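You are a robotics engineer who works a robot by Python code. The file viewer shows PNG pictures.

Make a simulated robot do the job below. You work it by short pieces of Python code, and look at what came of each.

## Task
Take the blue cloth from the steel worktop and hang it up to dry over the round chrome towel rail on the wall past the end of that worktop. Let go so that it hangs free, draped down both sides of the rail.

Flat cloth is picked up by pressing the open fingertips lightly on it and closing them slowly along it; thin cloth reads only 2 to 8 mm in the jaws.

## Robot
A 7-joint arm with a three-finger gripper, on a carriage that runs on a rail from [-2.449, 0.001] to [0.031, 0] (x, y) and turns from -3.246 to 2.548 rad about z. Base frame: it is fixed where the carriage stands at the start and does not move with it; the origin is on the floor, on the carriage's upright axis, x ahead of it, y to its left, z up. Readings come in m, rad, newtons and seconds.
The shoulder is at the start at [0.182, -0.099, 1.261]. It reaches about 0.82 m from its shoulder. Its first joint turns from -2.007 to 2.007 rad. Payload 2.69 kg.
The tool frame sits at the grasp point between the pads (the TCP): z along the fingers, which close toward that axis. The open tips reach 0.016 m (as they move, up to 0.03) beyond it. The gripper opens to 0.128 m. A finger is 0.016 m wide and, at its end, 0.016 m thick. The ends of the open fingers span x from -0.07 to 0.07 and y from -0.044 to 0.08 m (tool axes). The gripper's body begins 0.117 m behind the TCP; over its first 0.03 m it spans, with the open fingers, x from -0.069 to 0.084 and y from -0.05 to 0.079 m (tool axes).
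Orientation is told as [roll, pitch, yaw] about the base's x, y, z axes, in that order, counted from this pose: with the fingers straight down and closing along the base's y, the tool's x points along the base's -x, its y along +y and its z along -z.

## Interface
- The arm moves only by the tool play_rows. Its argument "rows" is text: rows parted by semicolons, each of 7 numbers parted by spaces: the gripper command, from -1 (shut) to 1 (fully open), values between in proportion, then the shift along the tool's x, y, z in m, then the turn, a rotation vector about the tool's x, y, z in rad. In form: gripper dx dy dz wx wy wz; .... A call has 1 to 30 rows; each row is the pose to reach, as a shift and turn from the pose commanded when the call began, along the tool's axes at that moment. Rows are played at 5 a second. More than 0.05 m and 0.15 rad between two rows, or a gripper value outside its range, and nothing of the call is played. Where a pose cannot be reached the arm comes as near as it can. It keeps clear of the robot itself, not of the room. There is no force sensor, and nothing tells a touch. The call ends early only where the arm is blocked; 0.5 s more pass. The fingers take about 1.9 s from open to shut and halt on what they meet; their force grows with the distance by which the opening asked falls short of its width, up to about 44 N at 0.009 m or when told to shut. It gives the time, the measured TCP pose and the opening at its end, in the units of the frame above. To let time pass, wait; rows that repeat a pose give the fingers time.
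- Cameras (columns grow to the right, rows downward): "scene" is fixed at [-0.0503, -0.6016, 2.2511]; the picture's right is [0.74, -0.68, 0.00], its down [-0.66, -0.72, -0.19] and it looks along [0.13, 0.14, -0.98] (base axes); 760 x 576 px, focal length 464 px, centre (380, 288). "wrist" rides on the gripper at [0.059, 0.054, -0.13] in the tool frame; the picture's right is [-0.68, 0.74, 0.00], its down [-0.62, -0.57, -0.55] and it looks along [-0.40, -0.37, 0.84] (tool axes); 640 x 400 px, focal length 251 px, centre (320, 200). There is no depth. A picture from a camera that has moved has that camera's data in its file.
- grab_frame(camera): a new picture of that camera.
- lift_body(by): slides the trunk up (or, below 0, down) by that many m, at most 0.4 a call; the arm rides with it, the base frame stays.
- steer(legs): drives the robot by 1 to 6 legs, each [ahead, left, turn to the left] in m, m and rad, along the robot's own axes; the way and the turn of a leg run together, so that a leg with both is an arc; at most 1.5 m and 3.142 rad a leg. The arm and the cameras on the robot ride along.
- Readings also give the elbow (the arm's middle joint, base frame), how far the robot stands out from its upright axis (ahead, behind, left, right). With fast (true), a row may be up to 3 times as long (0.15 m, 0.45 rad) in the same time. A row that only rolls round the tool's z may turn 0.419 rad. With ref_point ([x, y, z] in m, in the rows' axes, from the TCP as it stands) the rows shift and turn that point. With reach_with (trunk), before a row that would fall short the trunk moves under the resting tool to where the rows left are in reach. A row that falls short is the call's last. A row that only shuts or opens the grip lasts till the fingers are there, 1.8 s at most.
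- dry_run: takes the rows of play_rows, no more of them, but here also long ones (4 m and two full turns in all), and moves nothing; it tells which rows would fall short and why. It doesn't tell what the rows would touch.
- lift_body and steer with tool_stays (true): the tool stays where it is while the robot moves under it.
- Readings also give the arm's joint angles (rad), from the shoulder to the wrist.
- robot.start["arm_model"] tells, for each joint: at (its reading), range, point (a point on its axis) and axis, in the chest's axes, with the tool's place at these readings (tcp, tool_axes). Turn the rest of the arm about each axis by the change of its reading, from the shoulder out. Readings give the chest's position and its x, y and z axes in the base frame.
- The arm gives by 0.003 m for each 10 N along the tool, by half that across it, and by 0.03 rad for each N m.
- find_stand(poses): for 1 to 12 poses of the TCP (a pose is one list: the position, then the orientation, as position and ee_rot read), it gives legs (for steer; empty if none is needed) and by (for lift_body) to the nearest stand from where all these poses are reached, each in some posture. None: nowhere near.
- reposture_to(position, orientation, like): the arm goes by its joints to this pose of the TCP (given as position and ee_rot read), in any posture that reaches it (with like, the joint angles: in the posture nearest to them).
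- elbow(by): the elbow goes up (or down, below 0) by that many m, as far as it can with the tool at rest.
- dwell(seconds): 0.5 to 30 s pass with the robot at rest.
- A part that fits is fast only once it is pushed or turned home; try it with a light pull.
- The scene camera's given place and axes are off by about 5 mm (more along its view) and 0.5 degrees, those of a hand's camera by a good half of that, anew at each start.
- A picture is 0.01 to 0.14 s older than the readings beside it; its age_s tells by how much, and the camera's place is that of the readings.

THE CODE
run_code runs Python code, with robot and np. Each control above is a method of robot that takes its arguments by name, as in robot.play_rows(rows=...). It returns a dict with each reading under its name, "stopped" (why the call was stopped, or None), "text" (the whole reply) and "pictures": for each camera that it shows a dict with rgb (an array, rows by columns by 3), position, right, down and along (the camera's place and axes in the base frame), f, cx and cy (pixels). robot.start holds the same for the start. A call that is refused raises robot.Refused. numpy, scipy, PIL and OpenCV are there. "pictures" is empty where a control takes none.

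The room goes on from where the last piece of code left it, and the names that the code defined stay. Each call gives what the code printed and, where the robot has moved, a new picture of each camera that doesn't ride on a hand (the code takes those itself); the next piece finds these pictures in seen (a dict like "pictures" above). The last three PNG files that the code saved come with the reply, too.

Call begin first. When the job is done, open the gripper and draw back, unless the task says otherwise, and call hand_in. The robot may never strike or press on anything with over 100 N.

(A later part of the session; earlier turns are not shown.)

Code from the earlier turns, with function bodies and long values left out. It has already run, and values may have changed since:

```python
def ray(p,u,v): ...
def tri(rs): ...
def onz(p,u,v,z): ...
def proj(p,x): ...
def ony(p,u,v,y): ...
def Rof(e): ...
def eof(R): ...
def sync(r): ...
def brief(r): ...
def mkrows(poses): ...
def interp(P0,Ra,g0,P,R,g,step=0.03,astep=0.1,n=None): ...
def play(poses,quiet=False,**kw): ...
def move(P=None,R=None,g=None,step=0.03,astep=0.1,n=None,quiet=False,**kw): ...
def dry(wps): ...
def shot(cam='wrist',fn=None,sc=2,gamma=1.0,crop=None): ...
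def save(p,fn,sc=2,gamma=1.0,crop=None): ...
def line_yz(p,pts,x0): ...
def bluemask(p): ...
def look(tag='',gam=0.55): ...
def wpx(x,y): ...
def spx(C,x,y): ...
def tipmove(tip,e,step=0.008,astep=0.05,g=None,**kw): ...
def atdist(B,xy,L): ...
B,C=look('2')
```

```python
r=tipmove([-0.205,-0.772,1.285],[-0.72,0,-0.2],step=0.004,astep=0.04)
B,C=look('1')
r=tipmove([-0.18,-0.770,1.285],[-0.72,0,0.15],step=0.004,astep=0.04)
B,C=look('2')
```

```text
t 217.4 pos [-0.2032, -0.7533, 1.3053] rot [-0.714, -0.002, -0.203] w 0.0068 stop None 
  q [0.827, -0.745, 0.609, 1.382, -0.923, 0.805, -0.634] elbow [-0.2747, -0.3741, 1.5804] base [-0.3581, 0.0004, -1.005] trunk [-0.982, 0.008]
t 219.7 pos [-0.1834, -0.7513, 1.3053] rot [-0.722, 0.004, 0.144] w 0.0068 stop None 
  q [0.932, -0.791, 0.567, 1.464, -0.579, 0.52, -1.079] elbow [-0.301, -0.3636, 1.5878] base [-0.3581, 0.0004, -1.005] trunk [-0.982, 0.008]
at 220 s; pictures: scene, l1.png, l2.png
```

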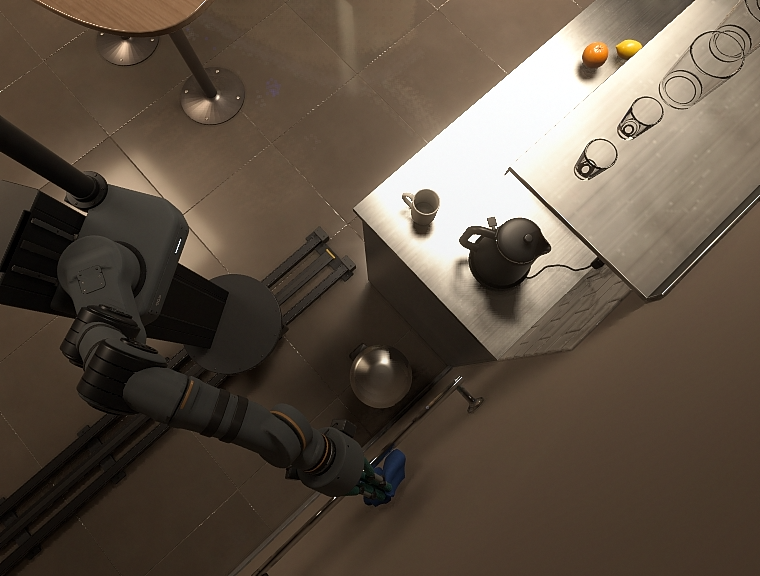

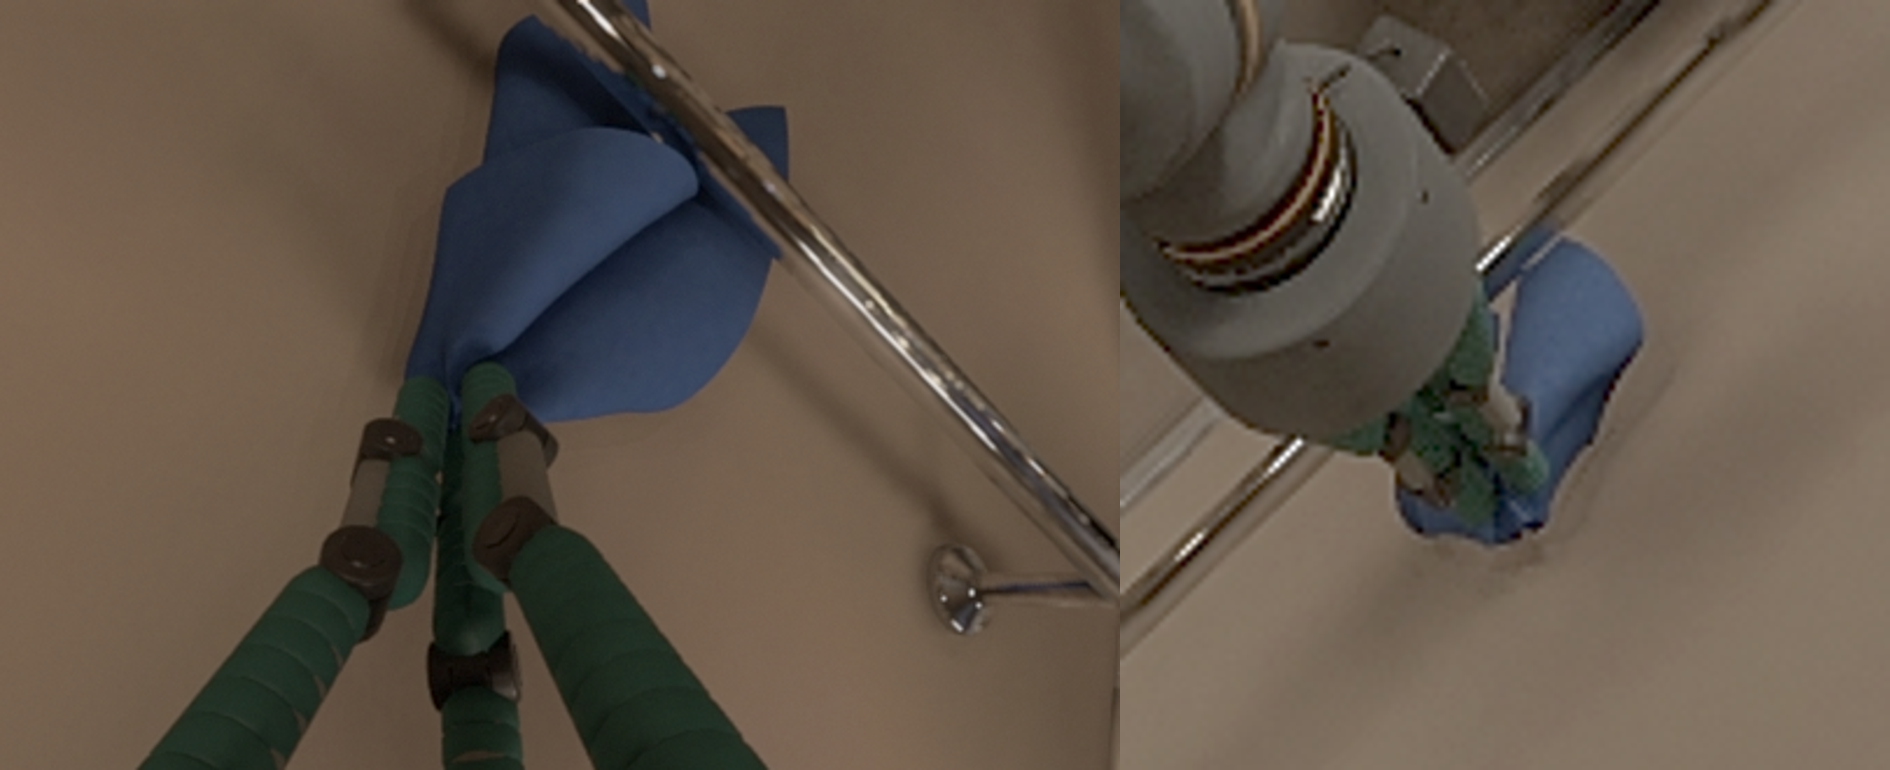

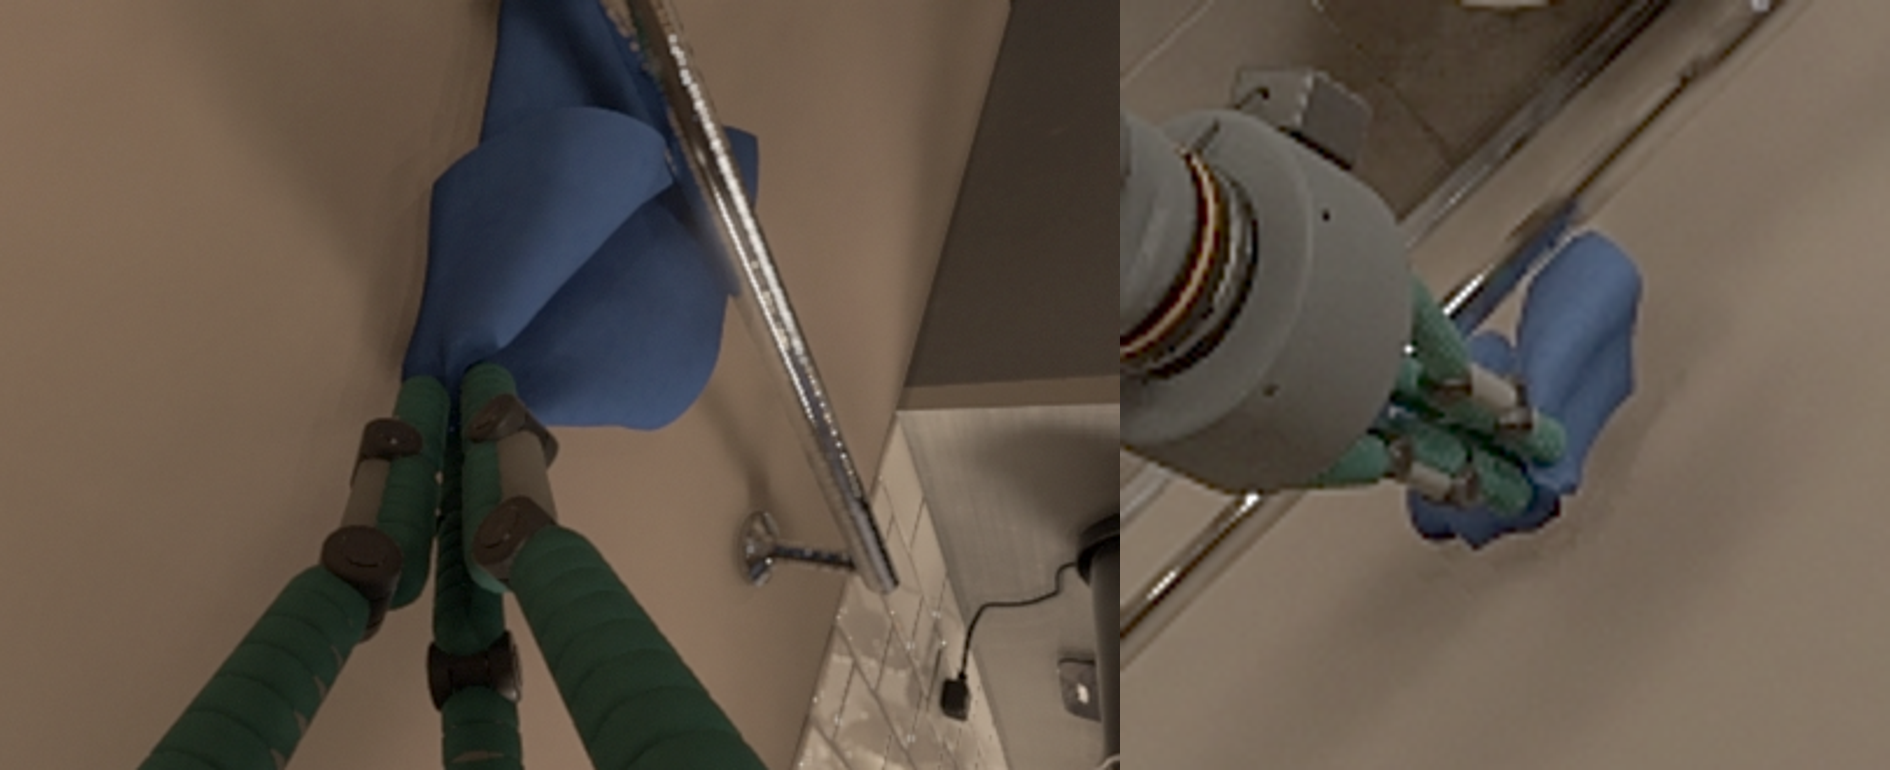

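```python
r=tipmove([-0.18,-0.772,1.305],[-0.72,0,0.15],step=0.004,astep=0.04)
B,C=look('1')
r=tipmove([-0.18,-0.774,1.328],[-0.72,0,0.15],step=0.004,astep=0.04)
B,C=look('2')
```

```text
t 222.3 pos [-0.1833, -0.7531, 1.327] rot [-0.721, 0.002, 0.151] w 0.0068 stop None 
  q [0.918, -0.768, 0.545, 1.419, -0.524, 0.586, -1.185] elbow [-0.3032, -0.3609, 1.591] base [-0.3581, 0.0004, -1.005] trunk [-0.982, 0.008]
t 224.2 pos [-0.184, -0.756, 1.3492] rot [-0.721, 0.002, 0.151] w 0.0068 stop None 
  q [0.892, -0.733, 0.527, 1.347, -0.489, 0.681, -1.285] elbow [-0.3021, -0.3577, 1.5923] base [-0.3581, 0.0004, -1.005] trunk [-0.982, 0.008]
at 224 s; pictures: scene, l1.png, l2.png
```

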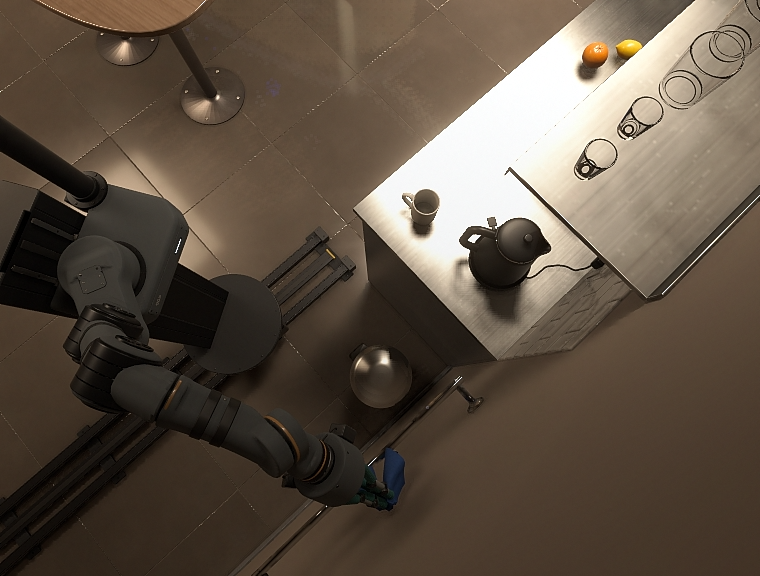

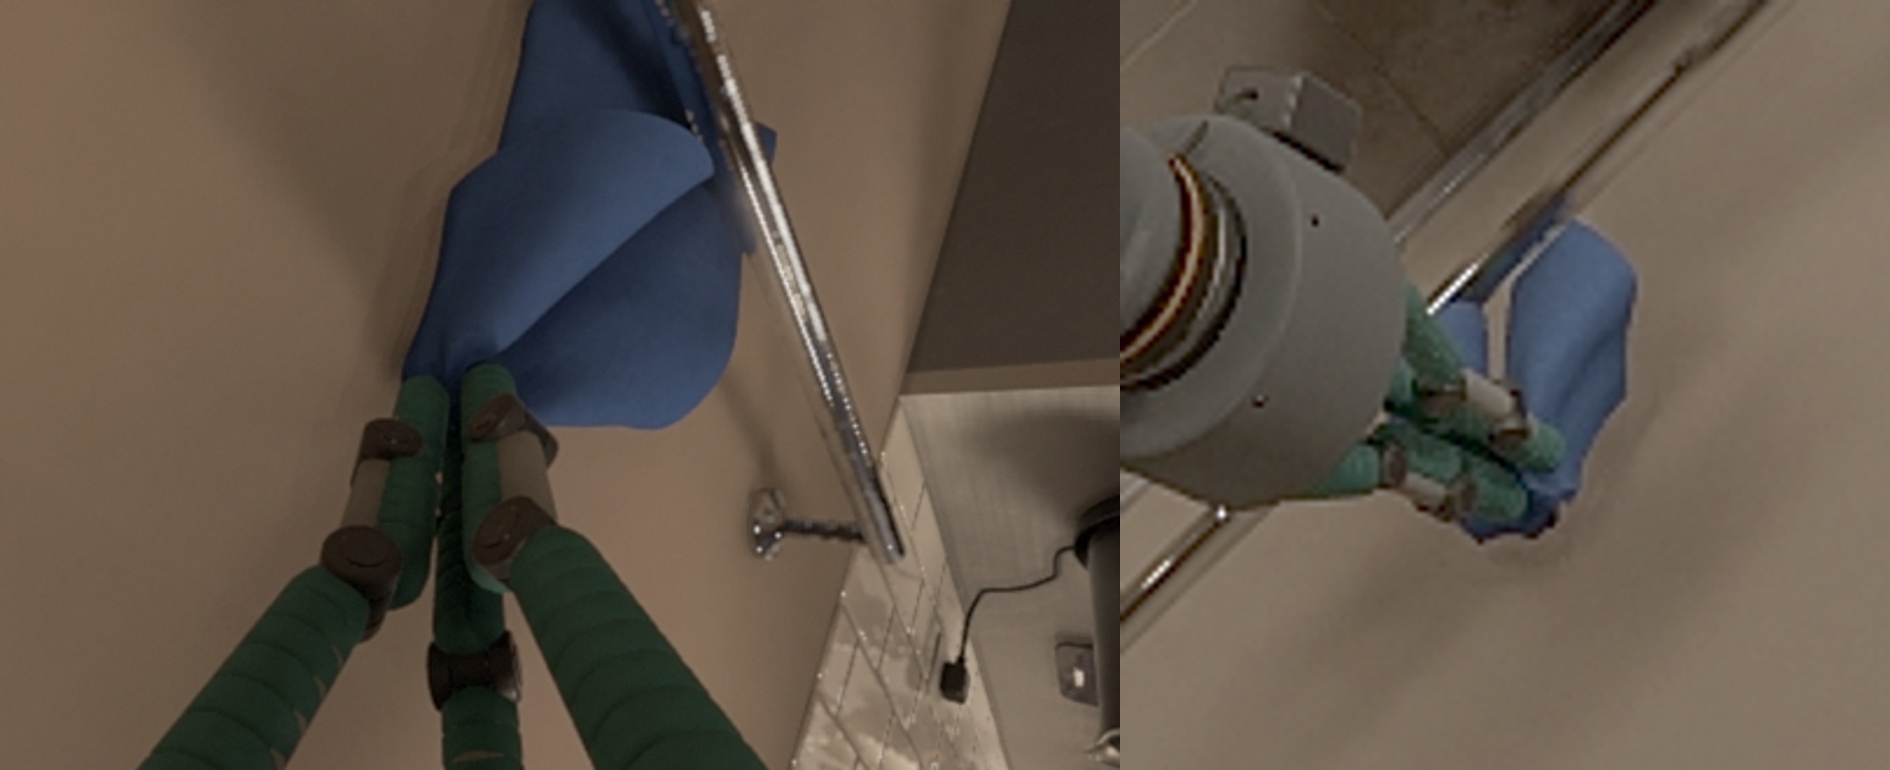

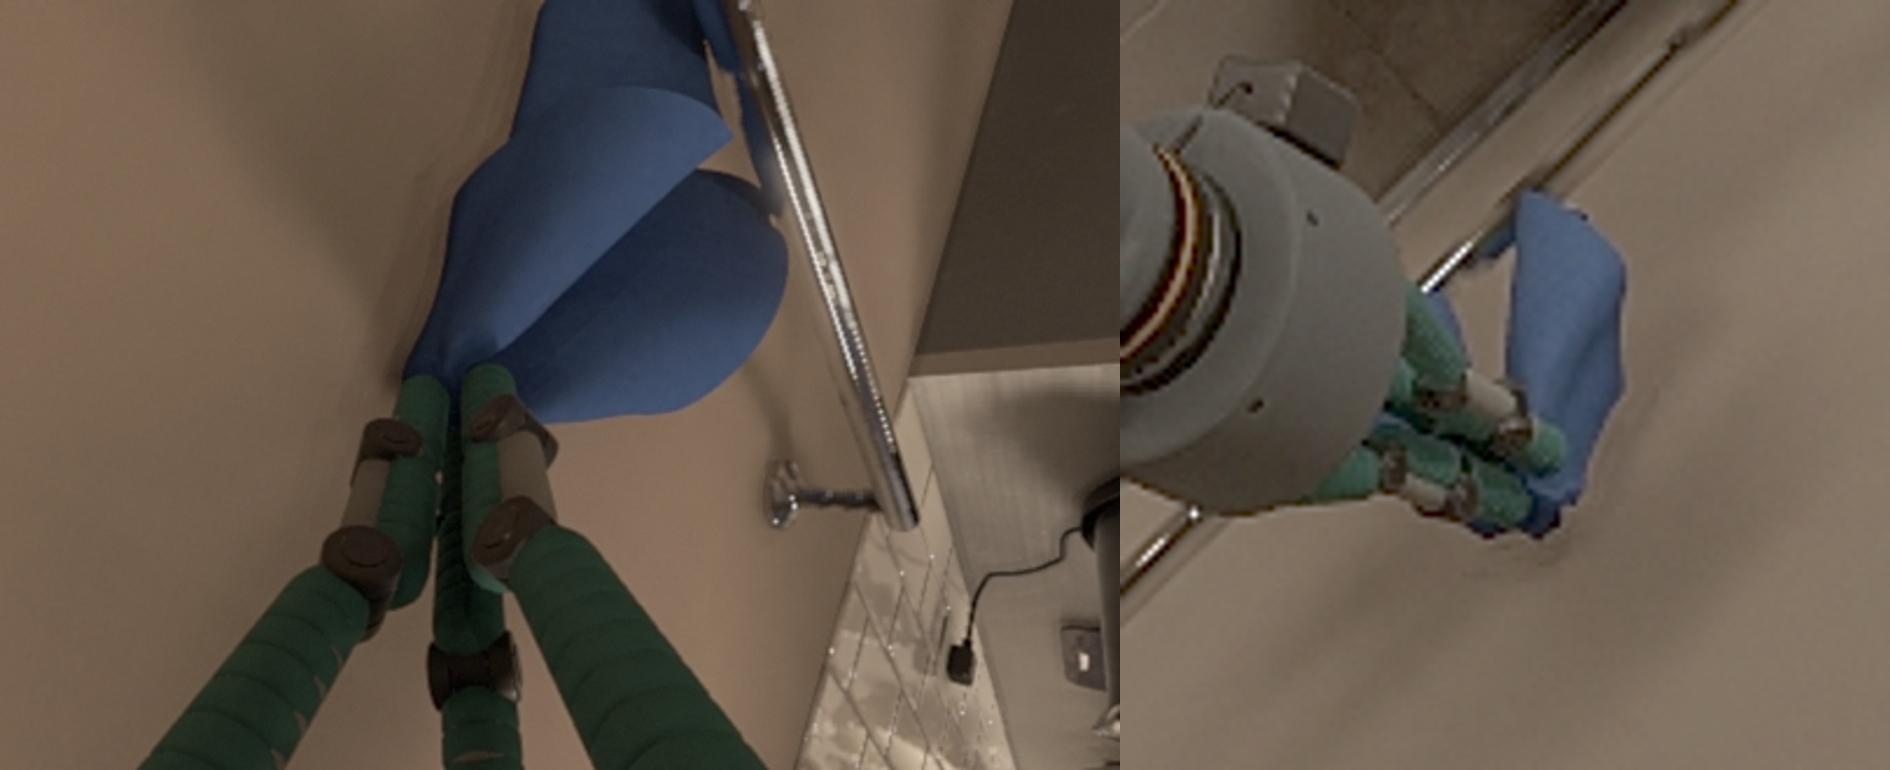

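```python
r=tipmove([-0.18,-0.765,1.285],[-0.72,0,0.05],step=0.004,astep=0.04)
B,C=look('1')
r=tipmove([-0.18,-0.735,1.26],[-0.72,0,0.0],step=0.004,astep=0.04)
B,C=look('2')
r=tipmove([-0.18,-0.70,1.245],[-0.72,0,0.0],step=0.004,astep=0.04)
B,C=look('3')
```

```text
t 227.3 pos [-0.1812, -0.7467, 1.3068] rot [-0.722, 0.001, 0.051] w 0.0068 stop None 
  q [0.92, -0.826, 0.565, 1.463, -0.742, 0.595, -0.867] elbow [-0.2952, -0.361, 1.5891] base [-0.3581, 0.0004, -1.005] trunk [-0.982, 0.008]
t 230.2 pos [-0.1793, -0.7152, 1.28] rot [-0.722, -0.006, 0.0] w 0.0068 stop None 
  q [0.979, -0.956, 0.55, 1.606, -0.967, 0.557, -0.515] elbow [-0.2913, -0.3488, 1.5894] base [-0.3581, 0.0004, -1.005] trunk [-0.982, 0.008]
t 233.2 pos [-0.1798, -0.6796, 1.2643] rot [-0.722, -0.006, 0.0] w 0.0068 stop None 
  q [1.072, -1.119, 0.525, 1.73, -1.141, 0.538, -0.262] elbow [-0.2944, -0.3314, 1.5935] base [-0.3581, 0.0004, -1.005] trunk [-0.982, 0.008]
at 233 s; pictures: scene, l1.png, l2.png, l3.png
```

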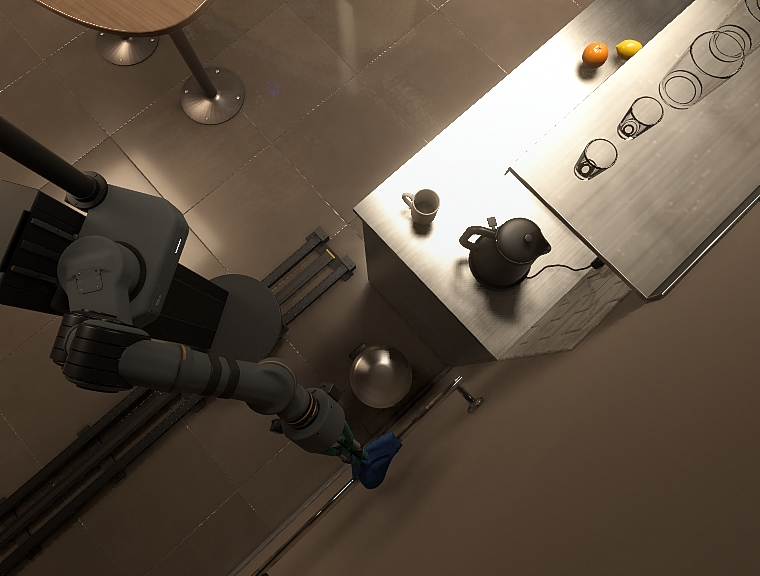

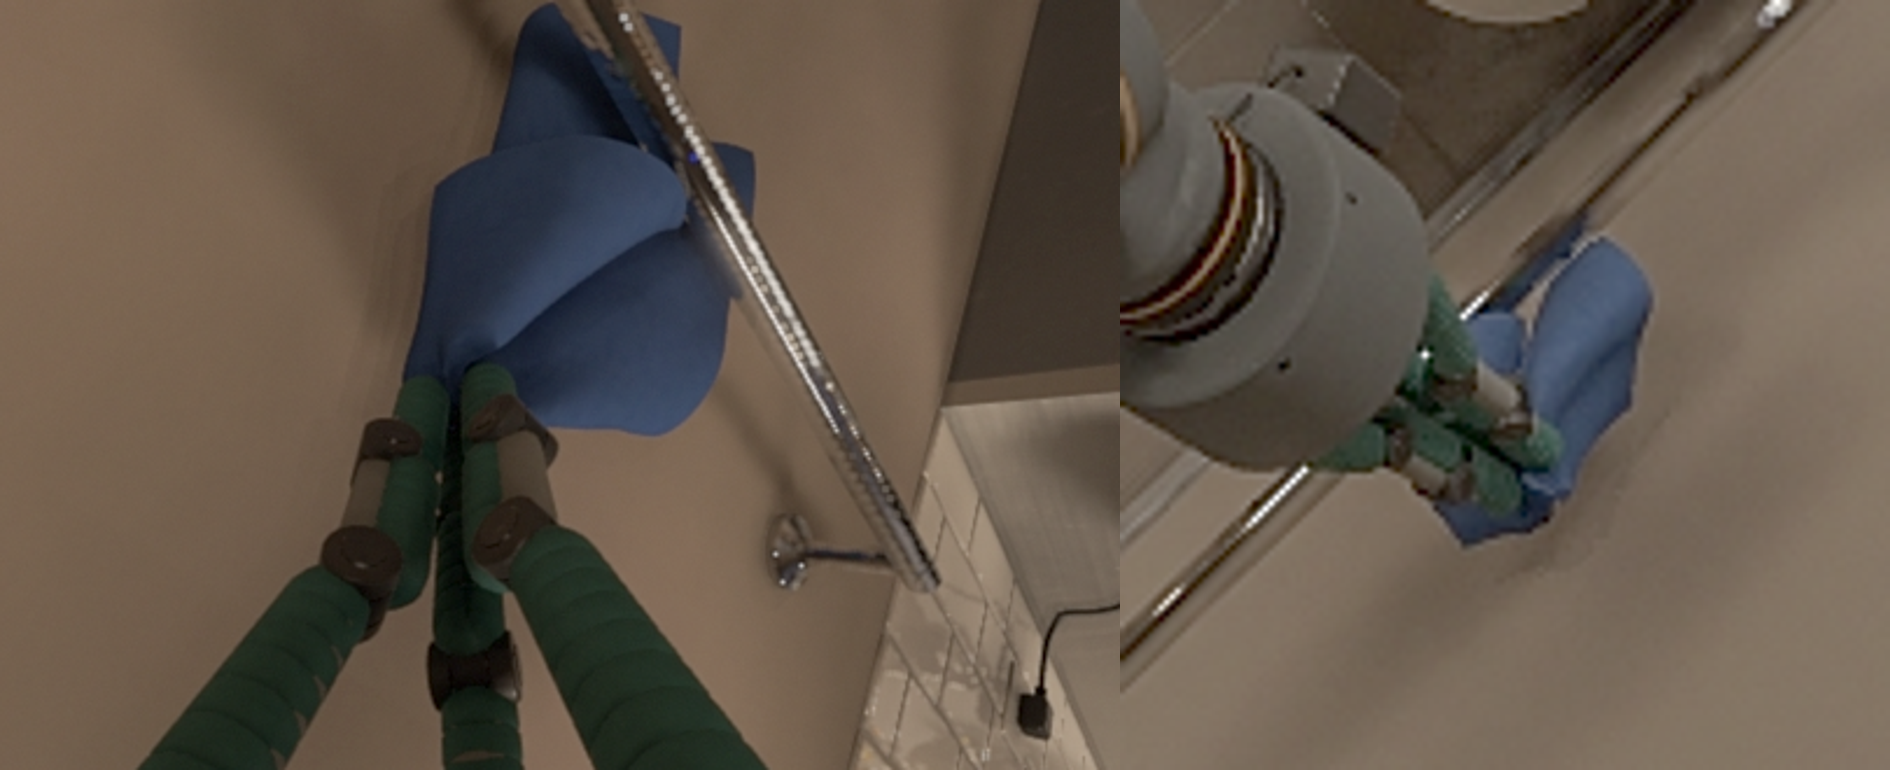

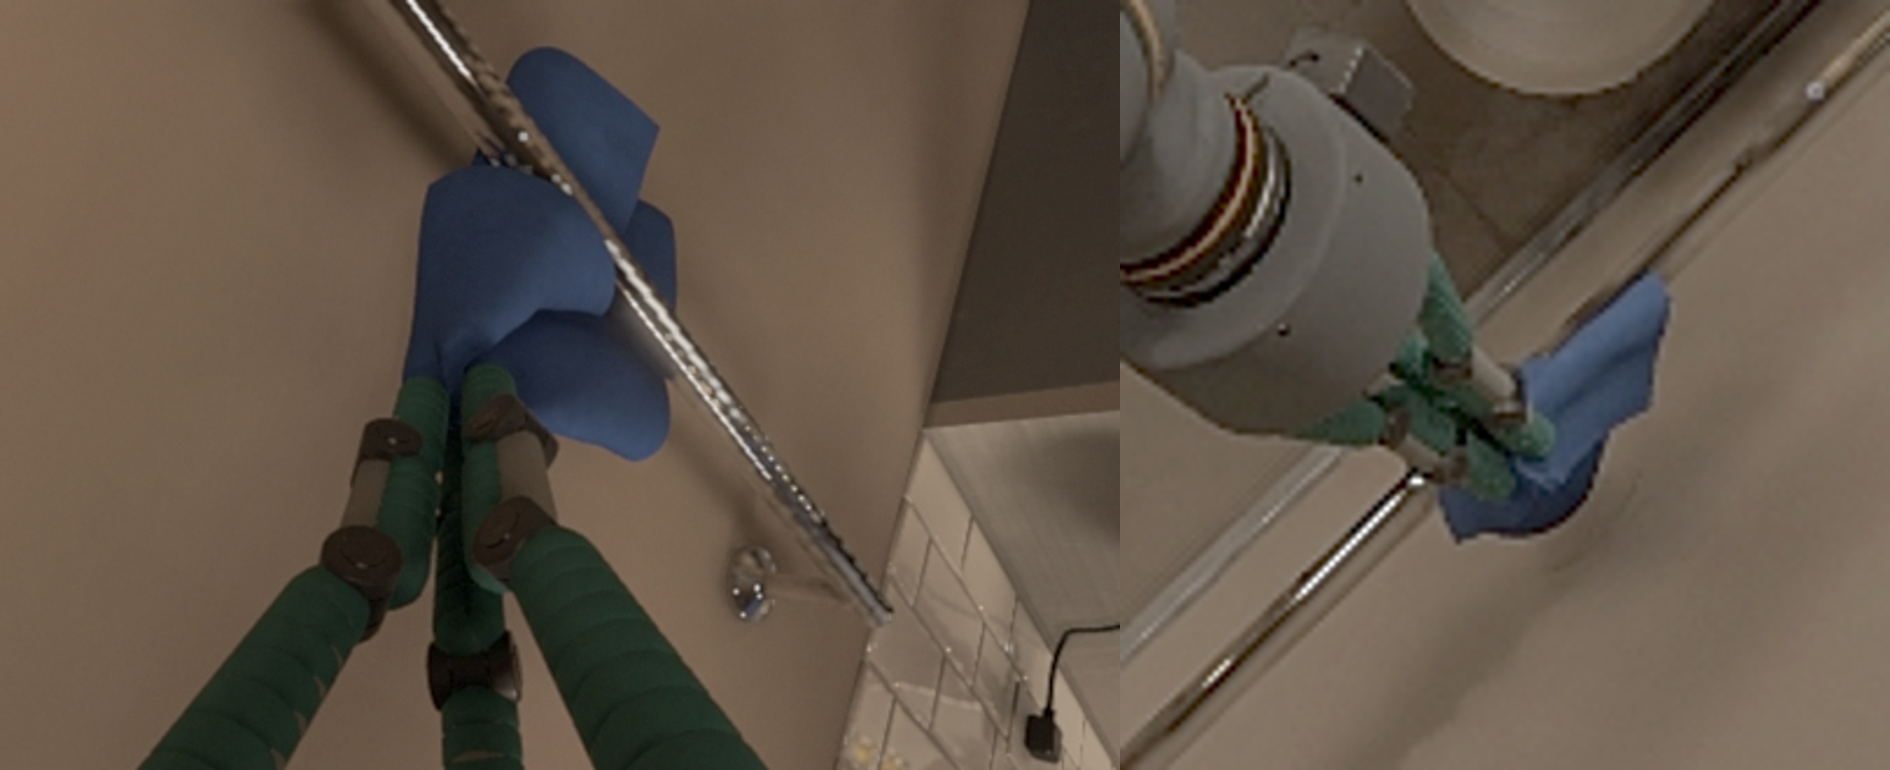

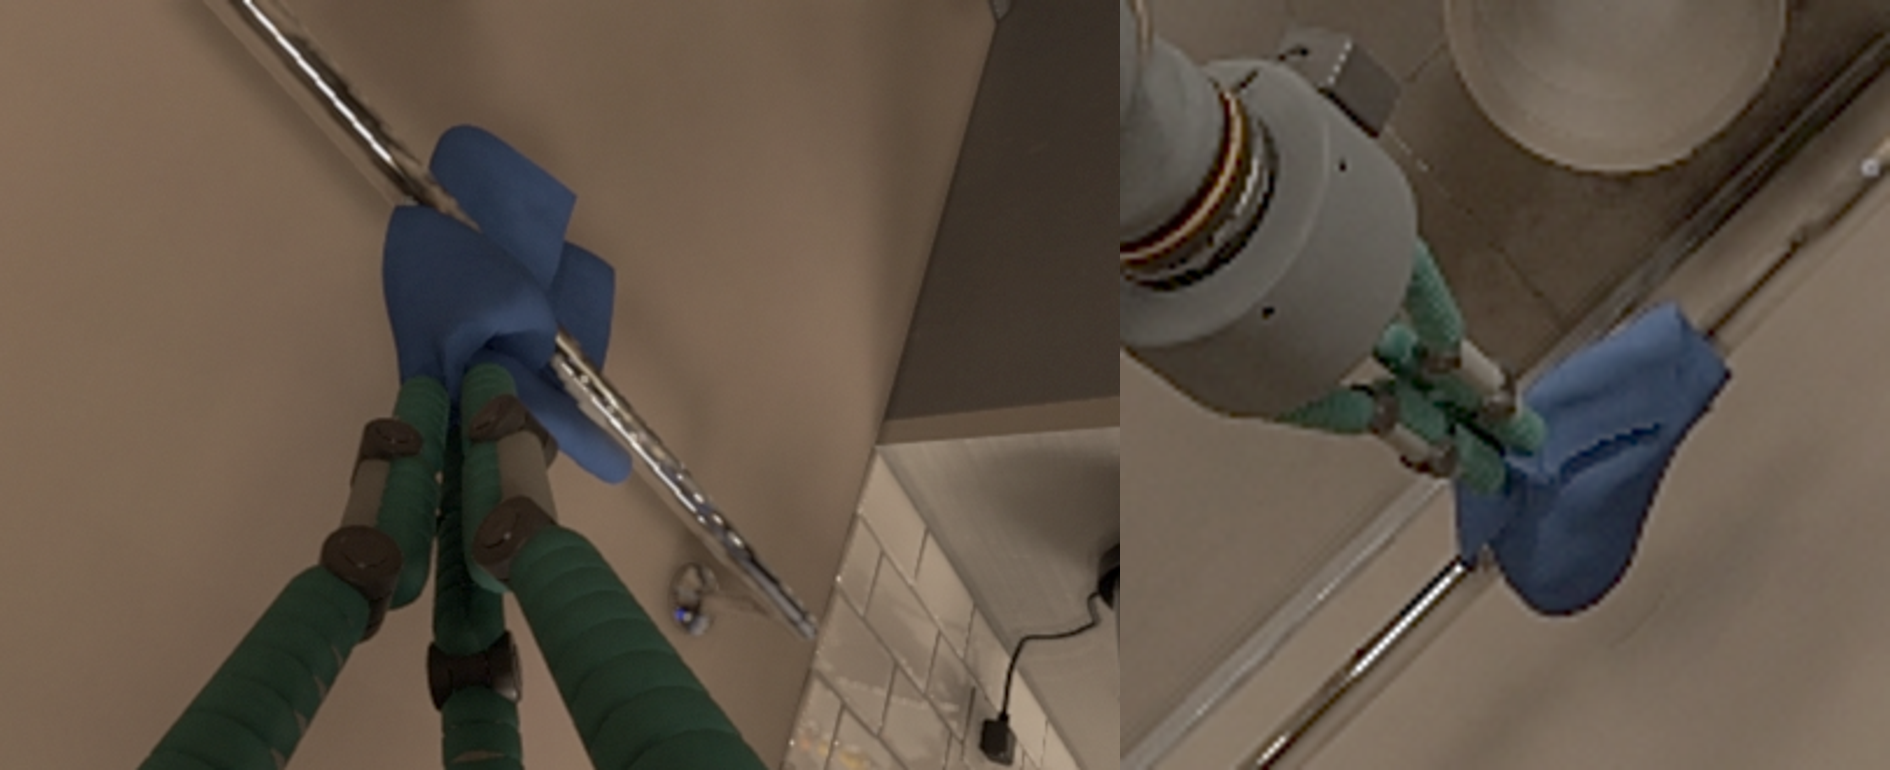

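```python
r=tipmove([-0.18,-0.675,1.225],[-0.72,0,0.0],step=0.004,astep=0.04)
B,C=look('1')
r=tipmove([-0.18,-0.655,1.195],[-0.72,0,0.0],step=0.004,astep=0.04)
B,C=look('2')
```

```text
t 235.3 pos [-0.1806, -0.6584, 1.2472] rot [-0.722, -0.006, 0.0] w 0.0068 stop None 
  q [1.155, -1.251, 0.538, 1.792, -1.272, 0.534, -0.079] elbow [-0.3006, -0.3203, 1.5947] base [-0.3581, 0.0004, -1.005] trunk [-0.982, 0.008]
t 237.6 pos [-0.1787, -0.637, 1.2154] rot [-0.722, -0.006, 0.0] w 0.0068 stop None 
  q [1.276, -1.422, 0.618, 1.81, -1.447, 0.534, 0.157] elbow [-0.297, -0.3196, 1.5788] base [-0.3581, 0.0004, -1.005] trunk [-0.982, 0.008]
at 238 s; pictures: scene, l1.png, l2.png
```

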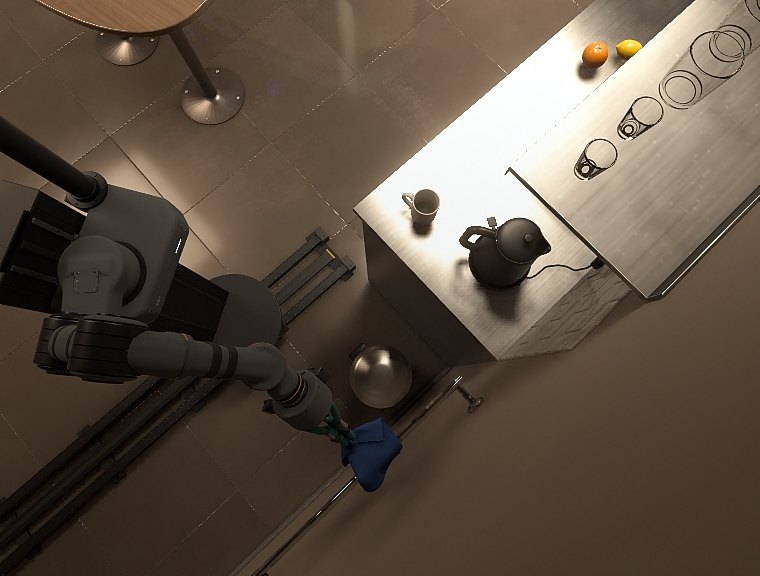

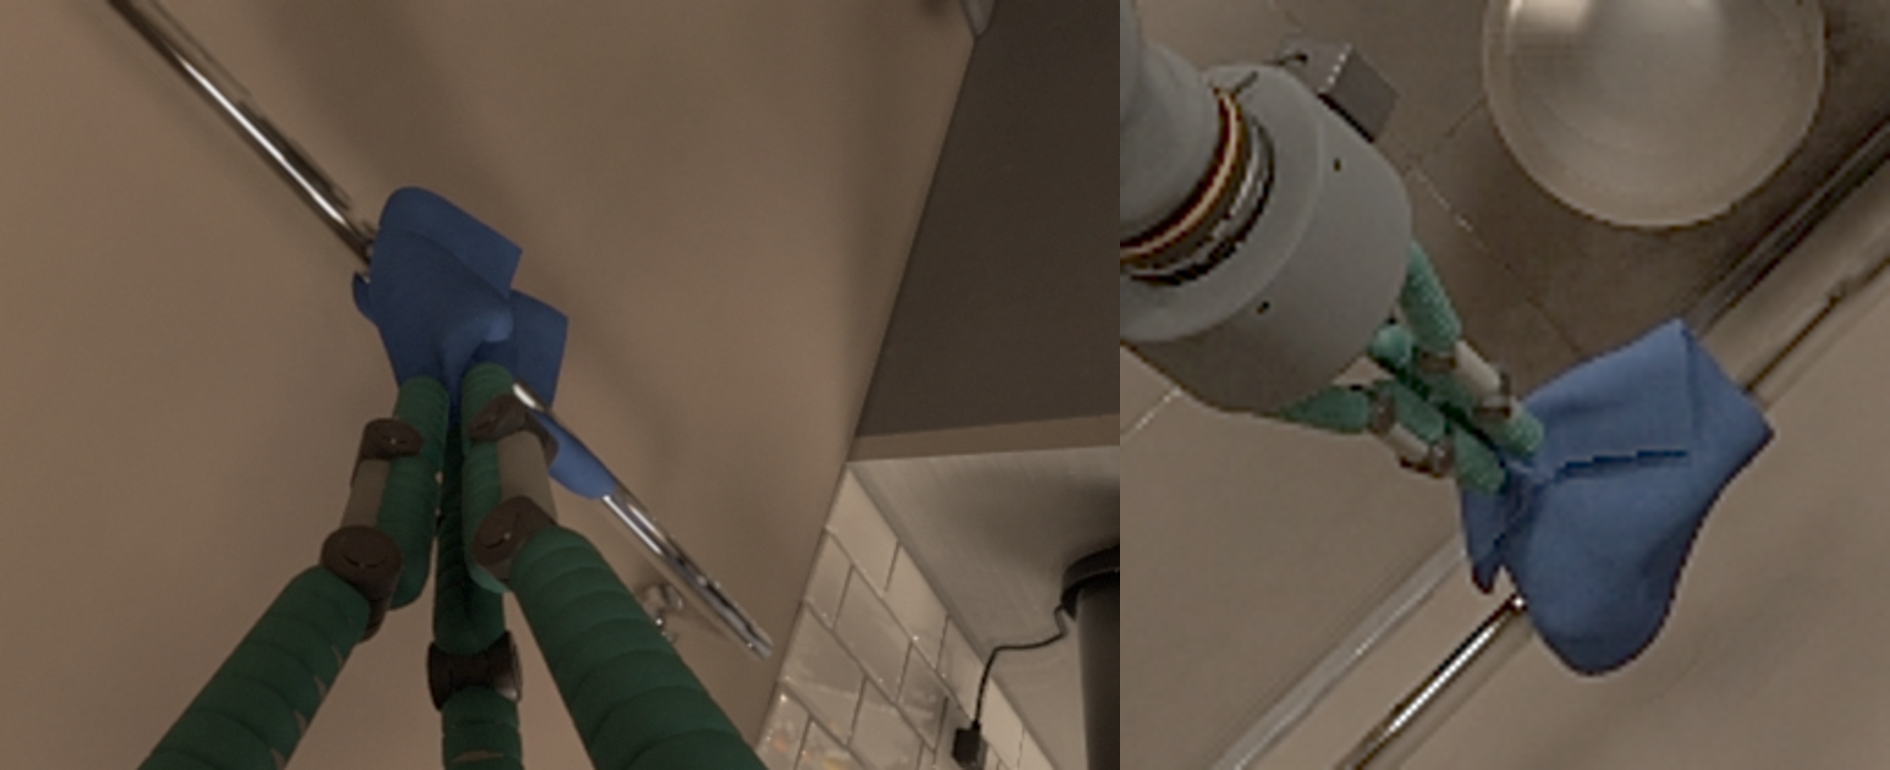

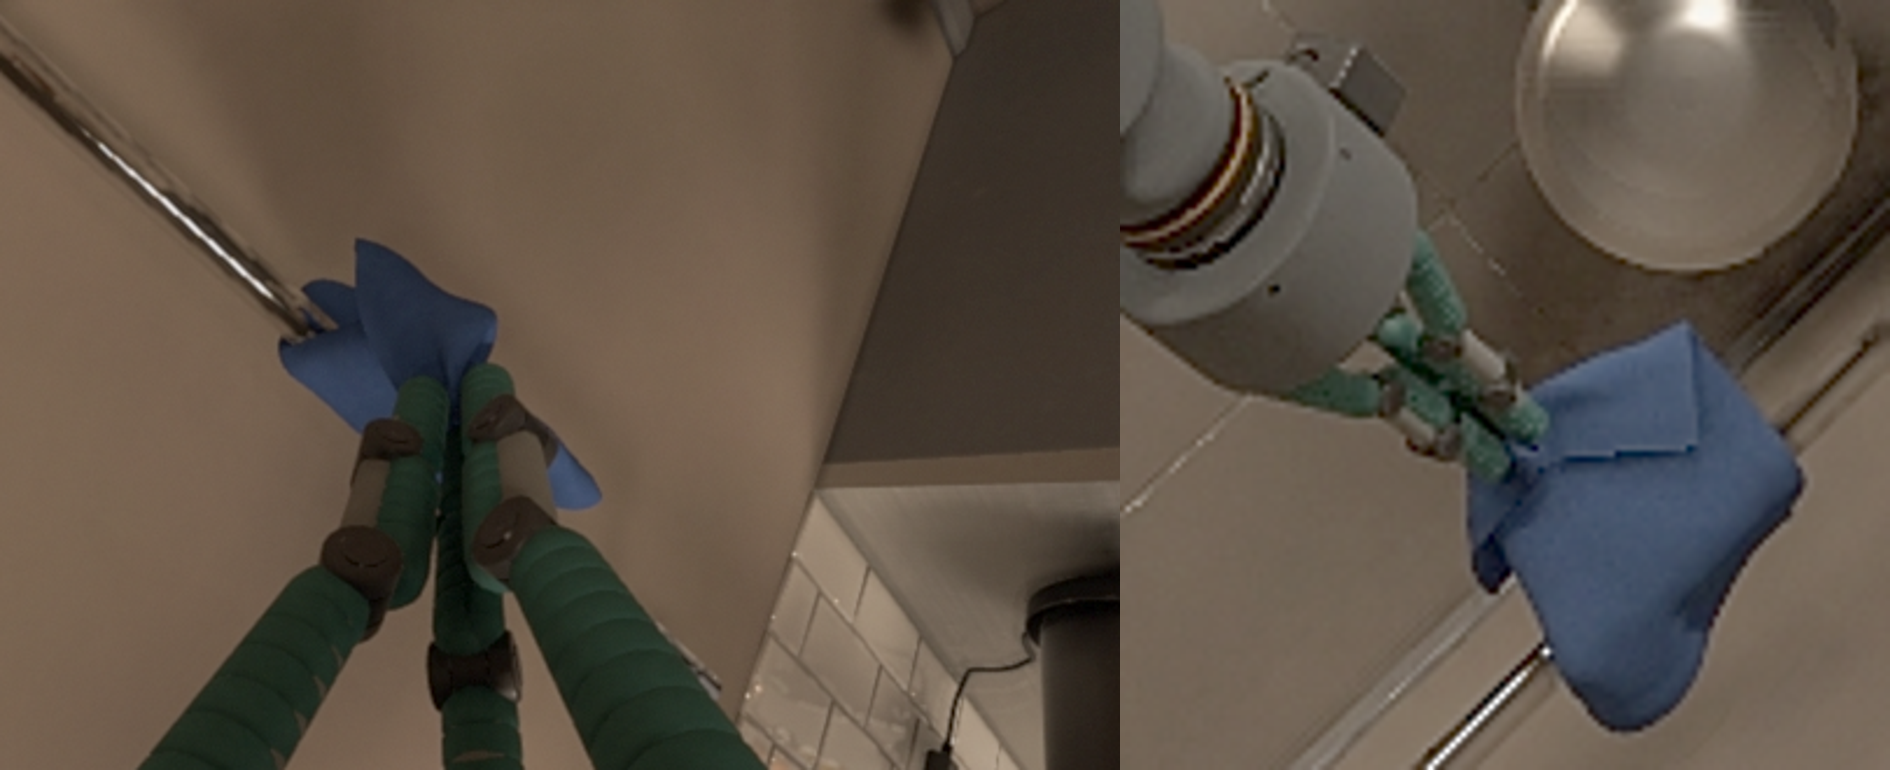

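```python
r=tipmove([-0.18,-0.675,1.21],[-0.72,0,0.0],step=0.004,astep=0.04,quiet=True)
B,C=look('1')
r=tipmove([-0.13,-0.675,1.21],[-0.72,0,0.0],step=0.005,astep=0.04)
B,C=look('2')
r=tipmove([-0.08,-0.675,1.21],[-0.72,0,0.0],step=0.005,astep=0.04)
B,C=look('3')
```

```text
t 241.8 pos [-0.1308, -0.6558, 1.2288] rot [-0.72, -0.006, 0.0] w 0.0068 stop None 
  q [1.063, -1.248, 0.623, 1.716, -1.292, 0.599, -0.023] elbow [-0.2648, -0.3318, 1.579] base [-0.3581, 0.0004, -1.005] trunk [-0.982, 0.008]
t 244.3 pos [-0.0794, -0.6559, 1.2304] rot [-0.72, -0.006, 0.0] w 0.0068 stop None 
  q [0.922, -1.176, 0.668, 1.62, -1.232, 0.681, -0.082] elbow [-0.2269, -0.3358, 1.5692] base [-0.3581, 0.0004, -1.005] trunk [-0.982, 0.008]
at 244 s; pictures: scene, l1.png, l2.png, l3.png
```

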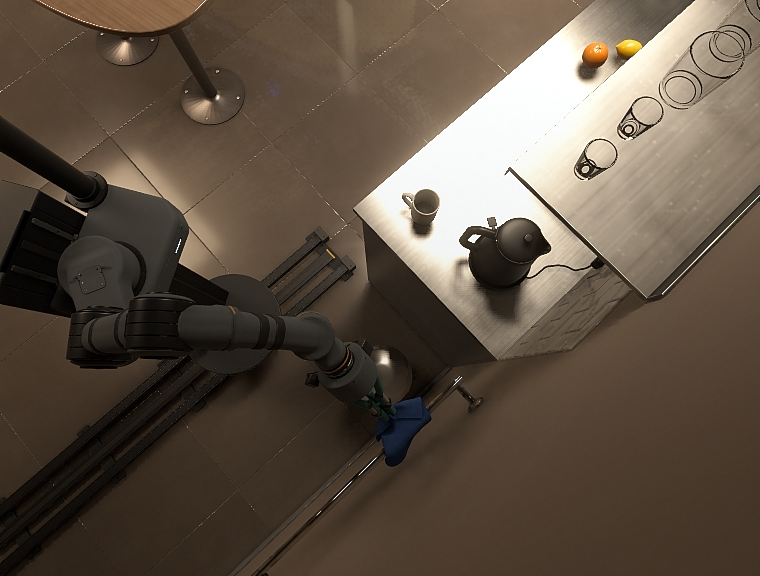

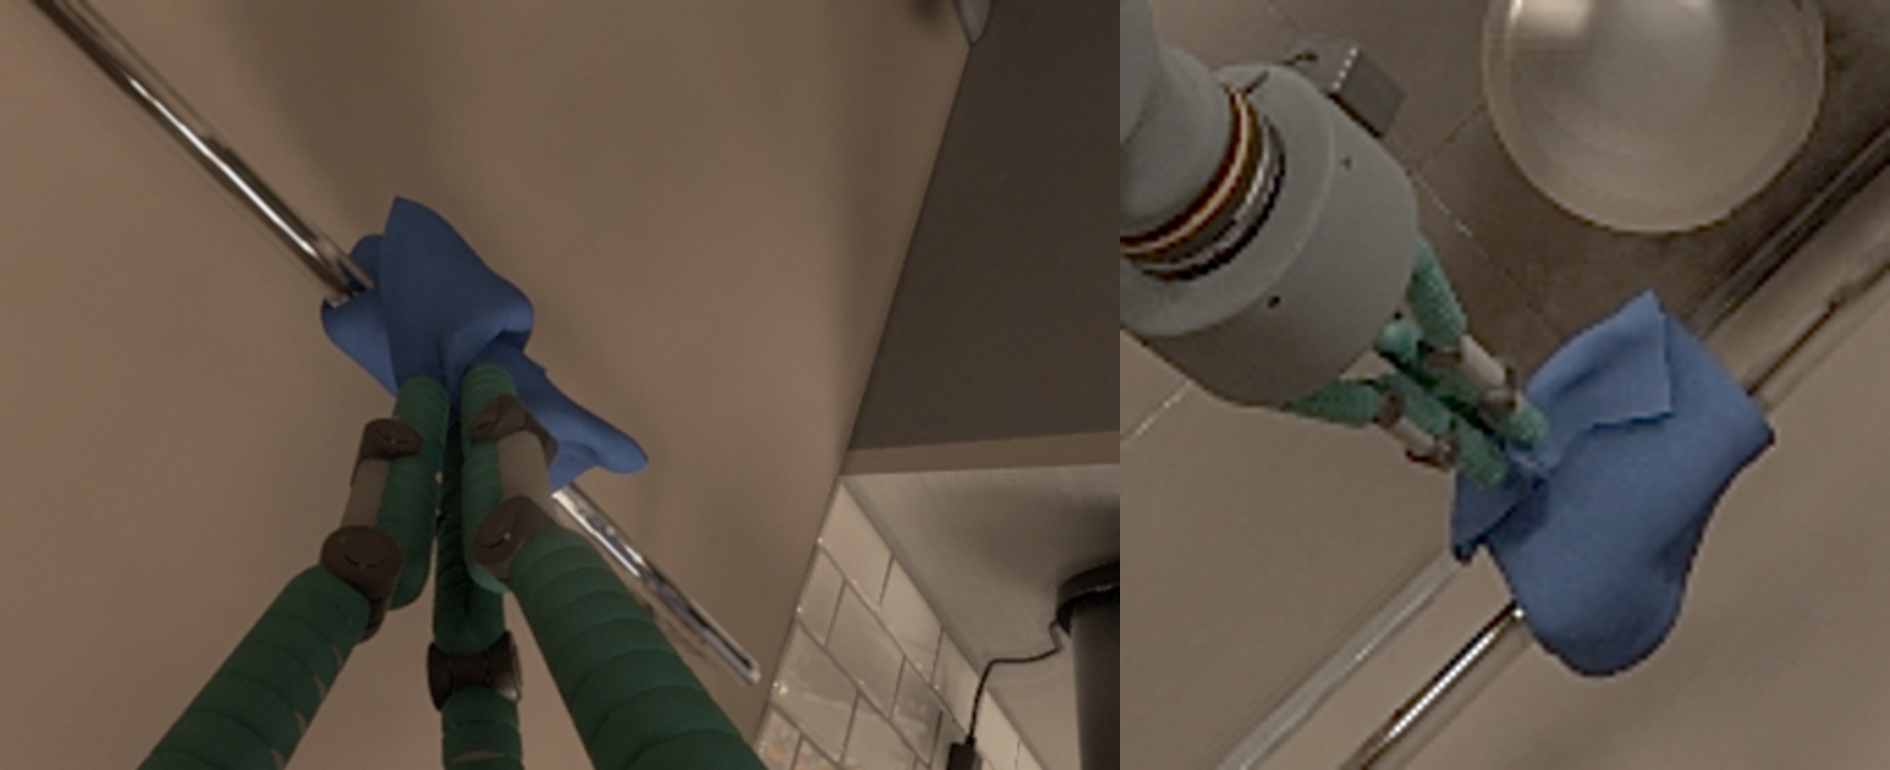

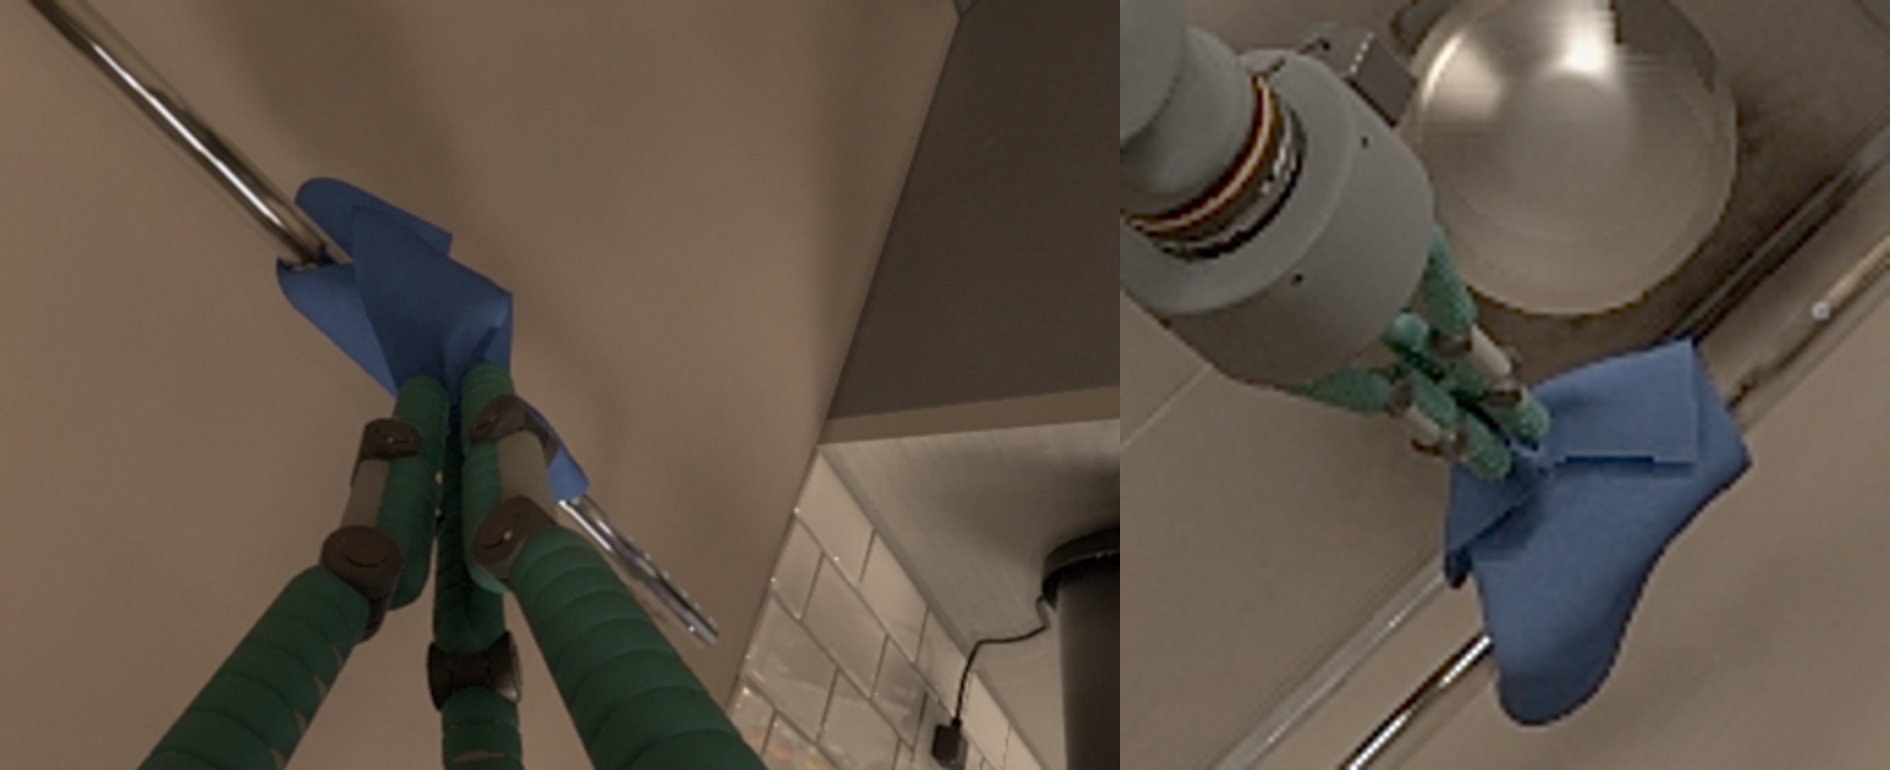

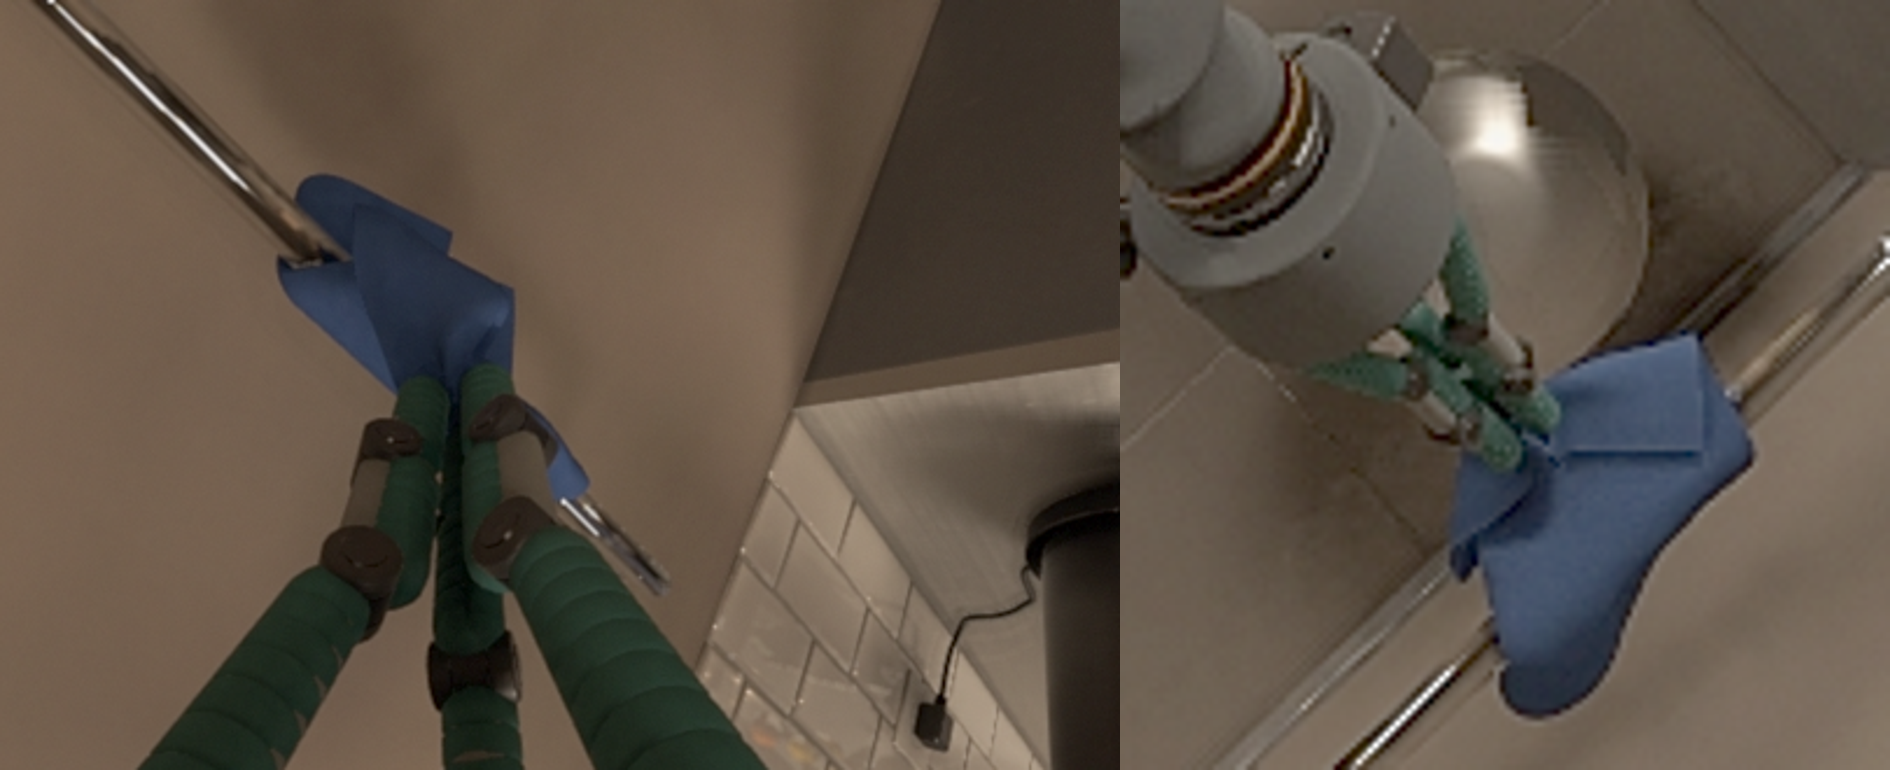

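```python
r=tipmove([-0.16,-0.70,1.30],[-0.72,0,0.0],step=0.008,quiet=True)
r=tipmove([-0.20,-0.68,1.40],[-0.72,0,0.0],step=0.008,quiet=True)
r=tipmove([-0.20,-0.52,1.33],[-0.5,0,0.0],step=0.012)
B,C=look('1')
dry([([-0.2,-0.45,1.25],Rof([0,0,0])),([-0.2,-0.40,1.22],Rof([0.5,0,0]))])
```

```text
t 254.9 pos [-0.1995, -0.5053, 1.3519] rot [-0.497, 0.0, 0.002] w 0.0068 stop None 
  q [0.969, -1.204, -0.03, 1.981, -0.737, 1.033, -0.803] elbow [-0.367, -0.2144, 1.6533] base [-0.3581, 0.0004, -1.005] trunk [-0.982, 0.008]
every row is in reach
at 256 s; pictures: scene, l1.png
```

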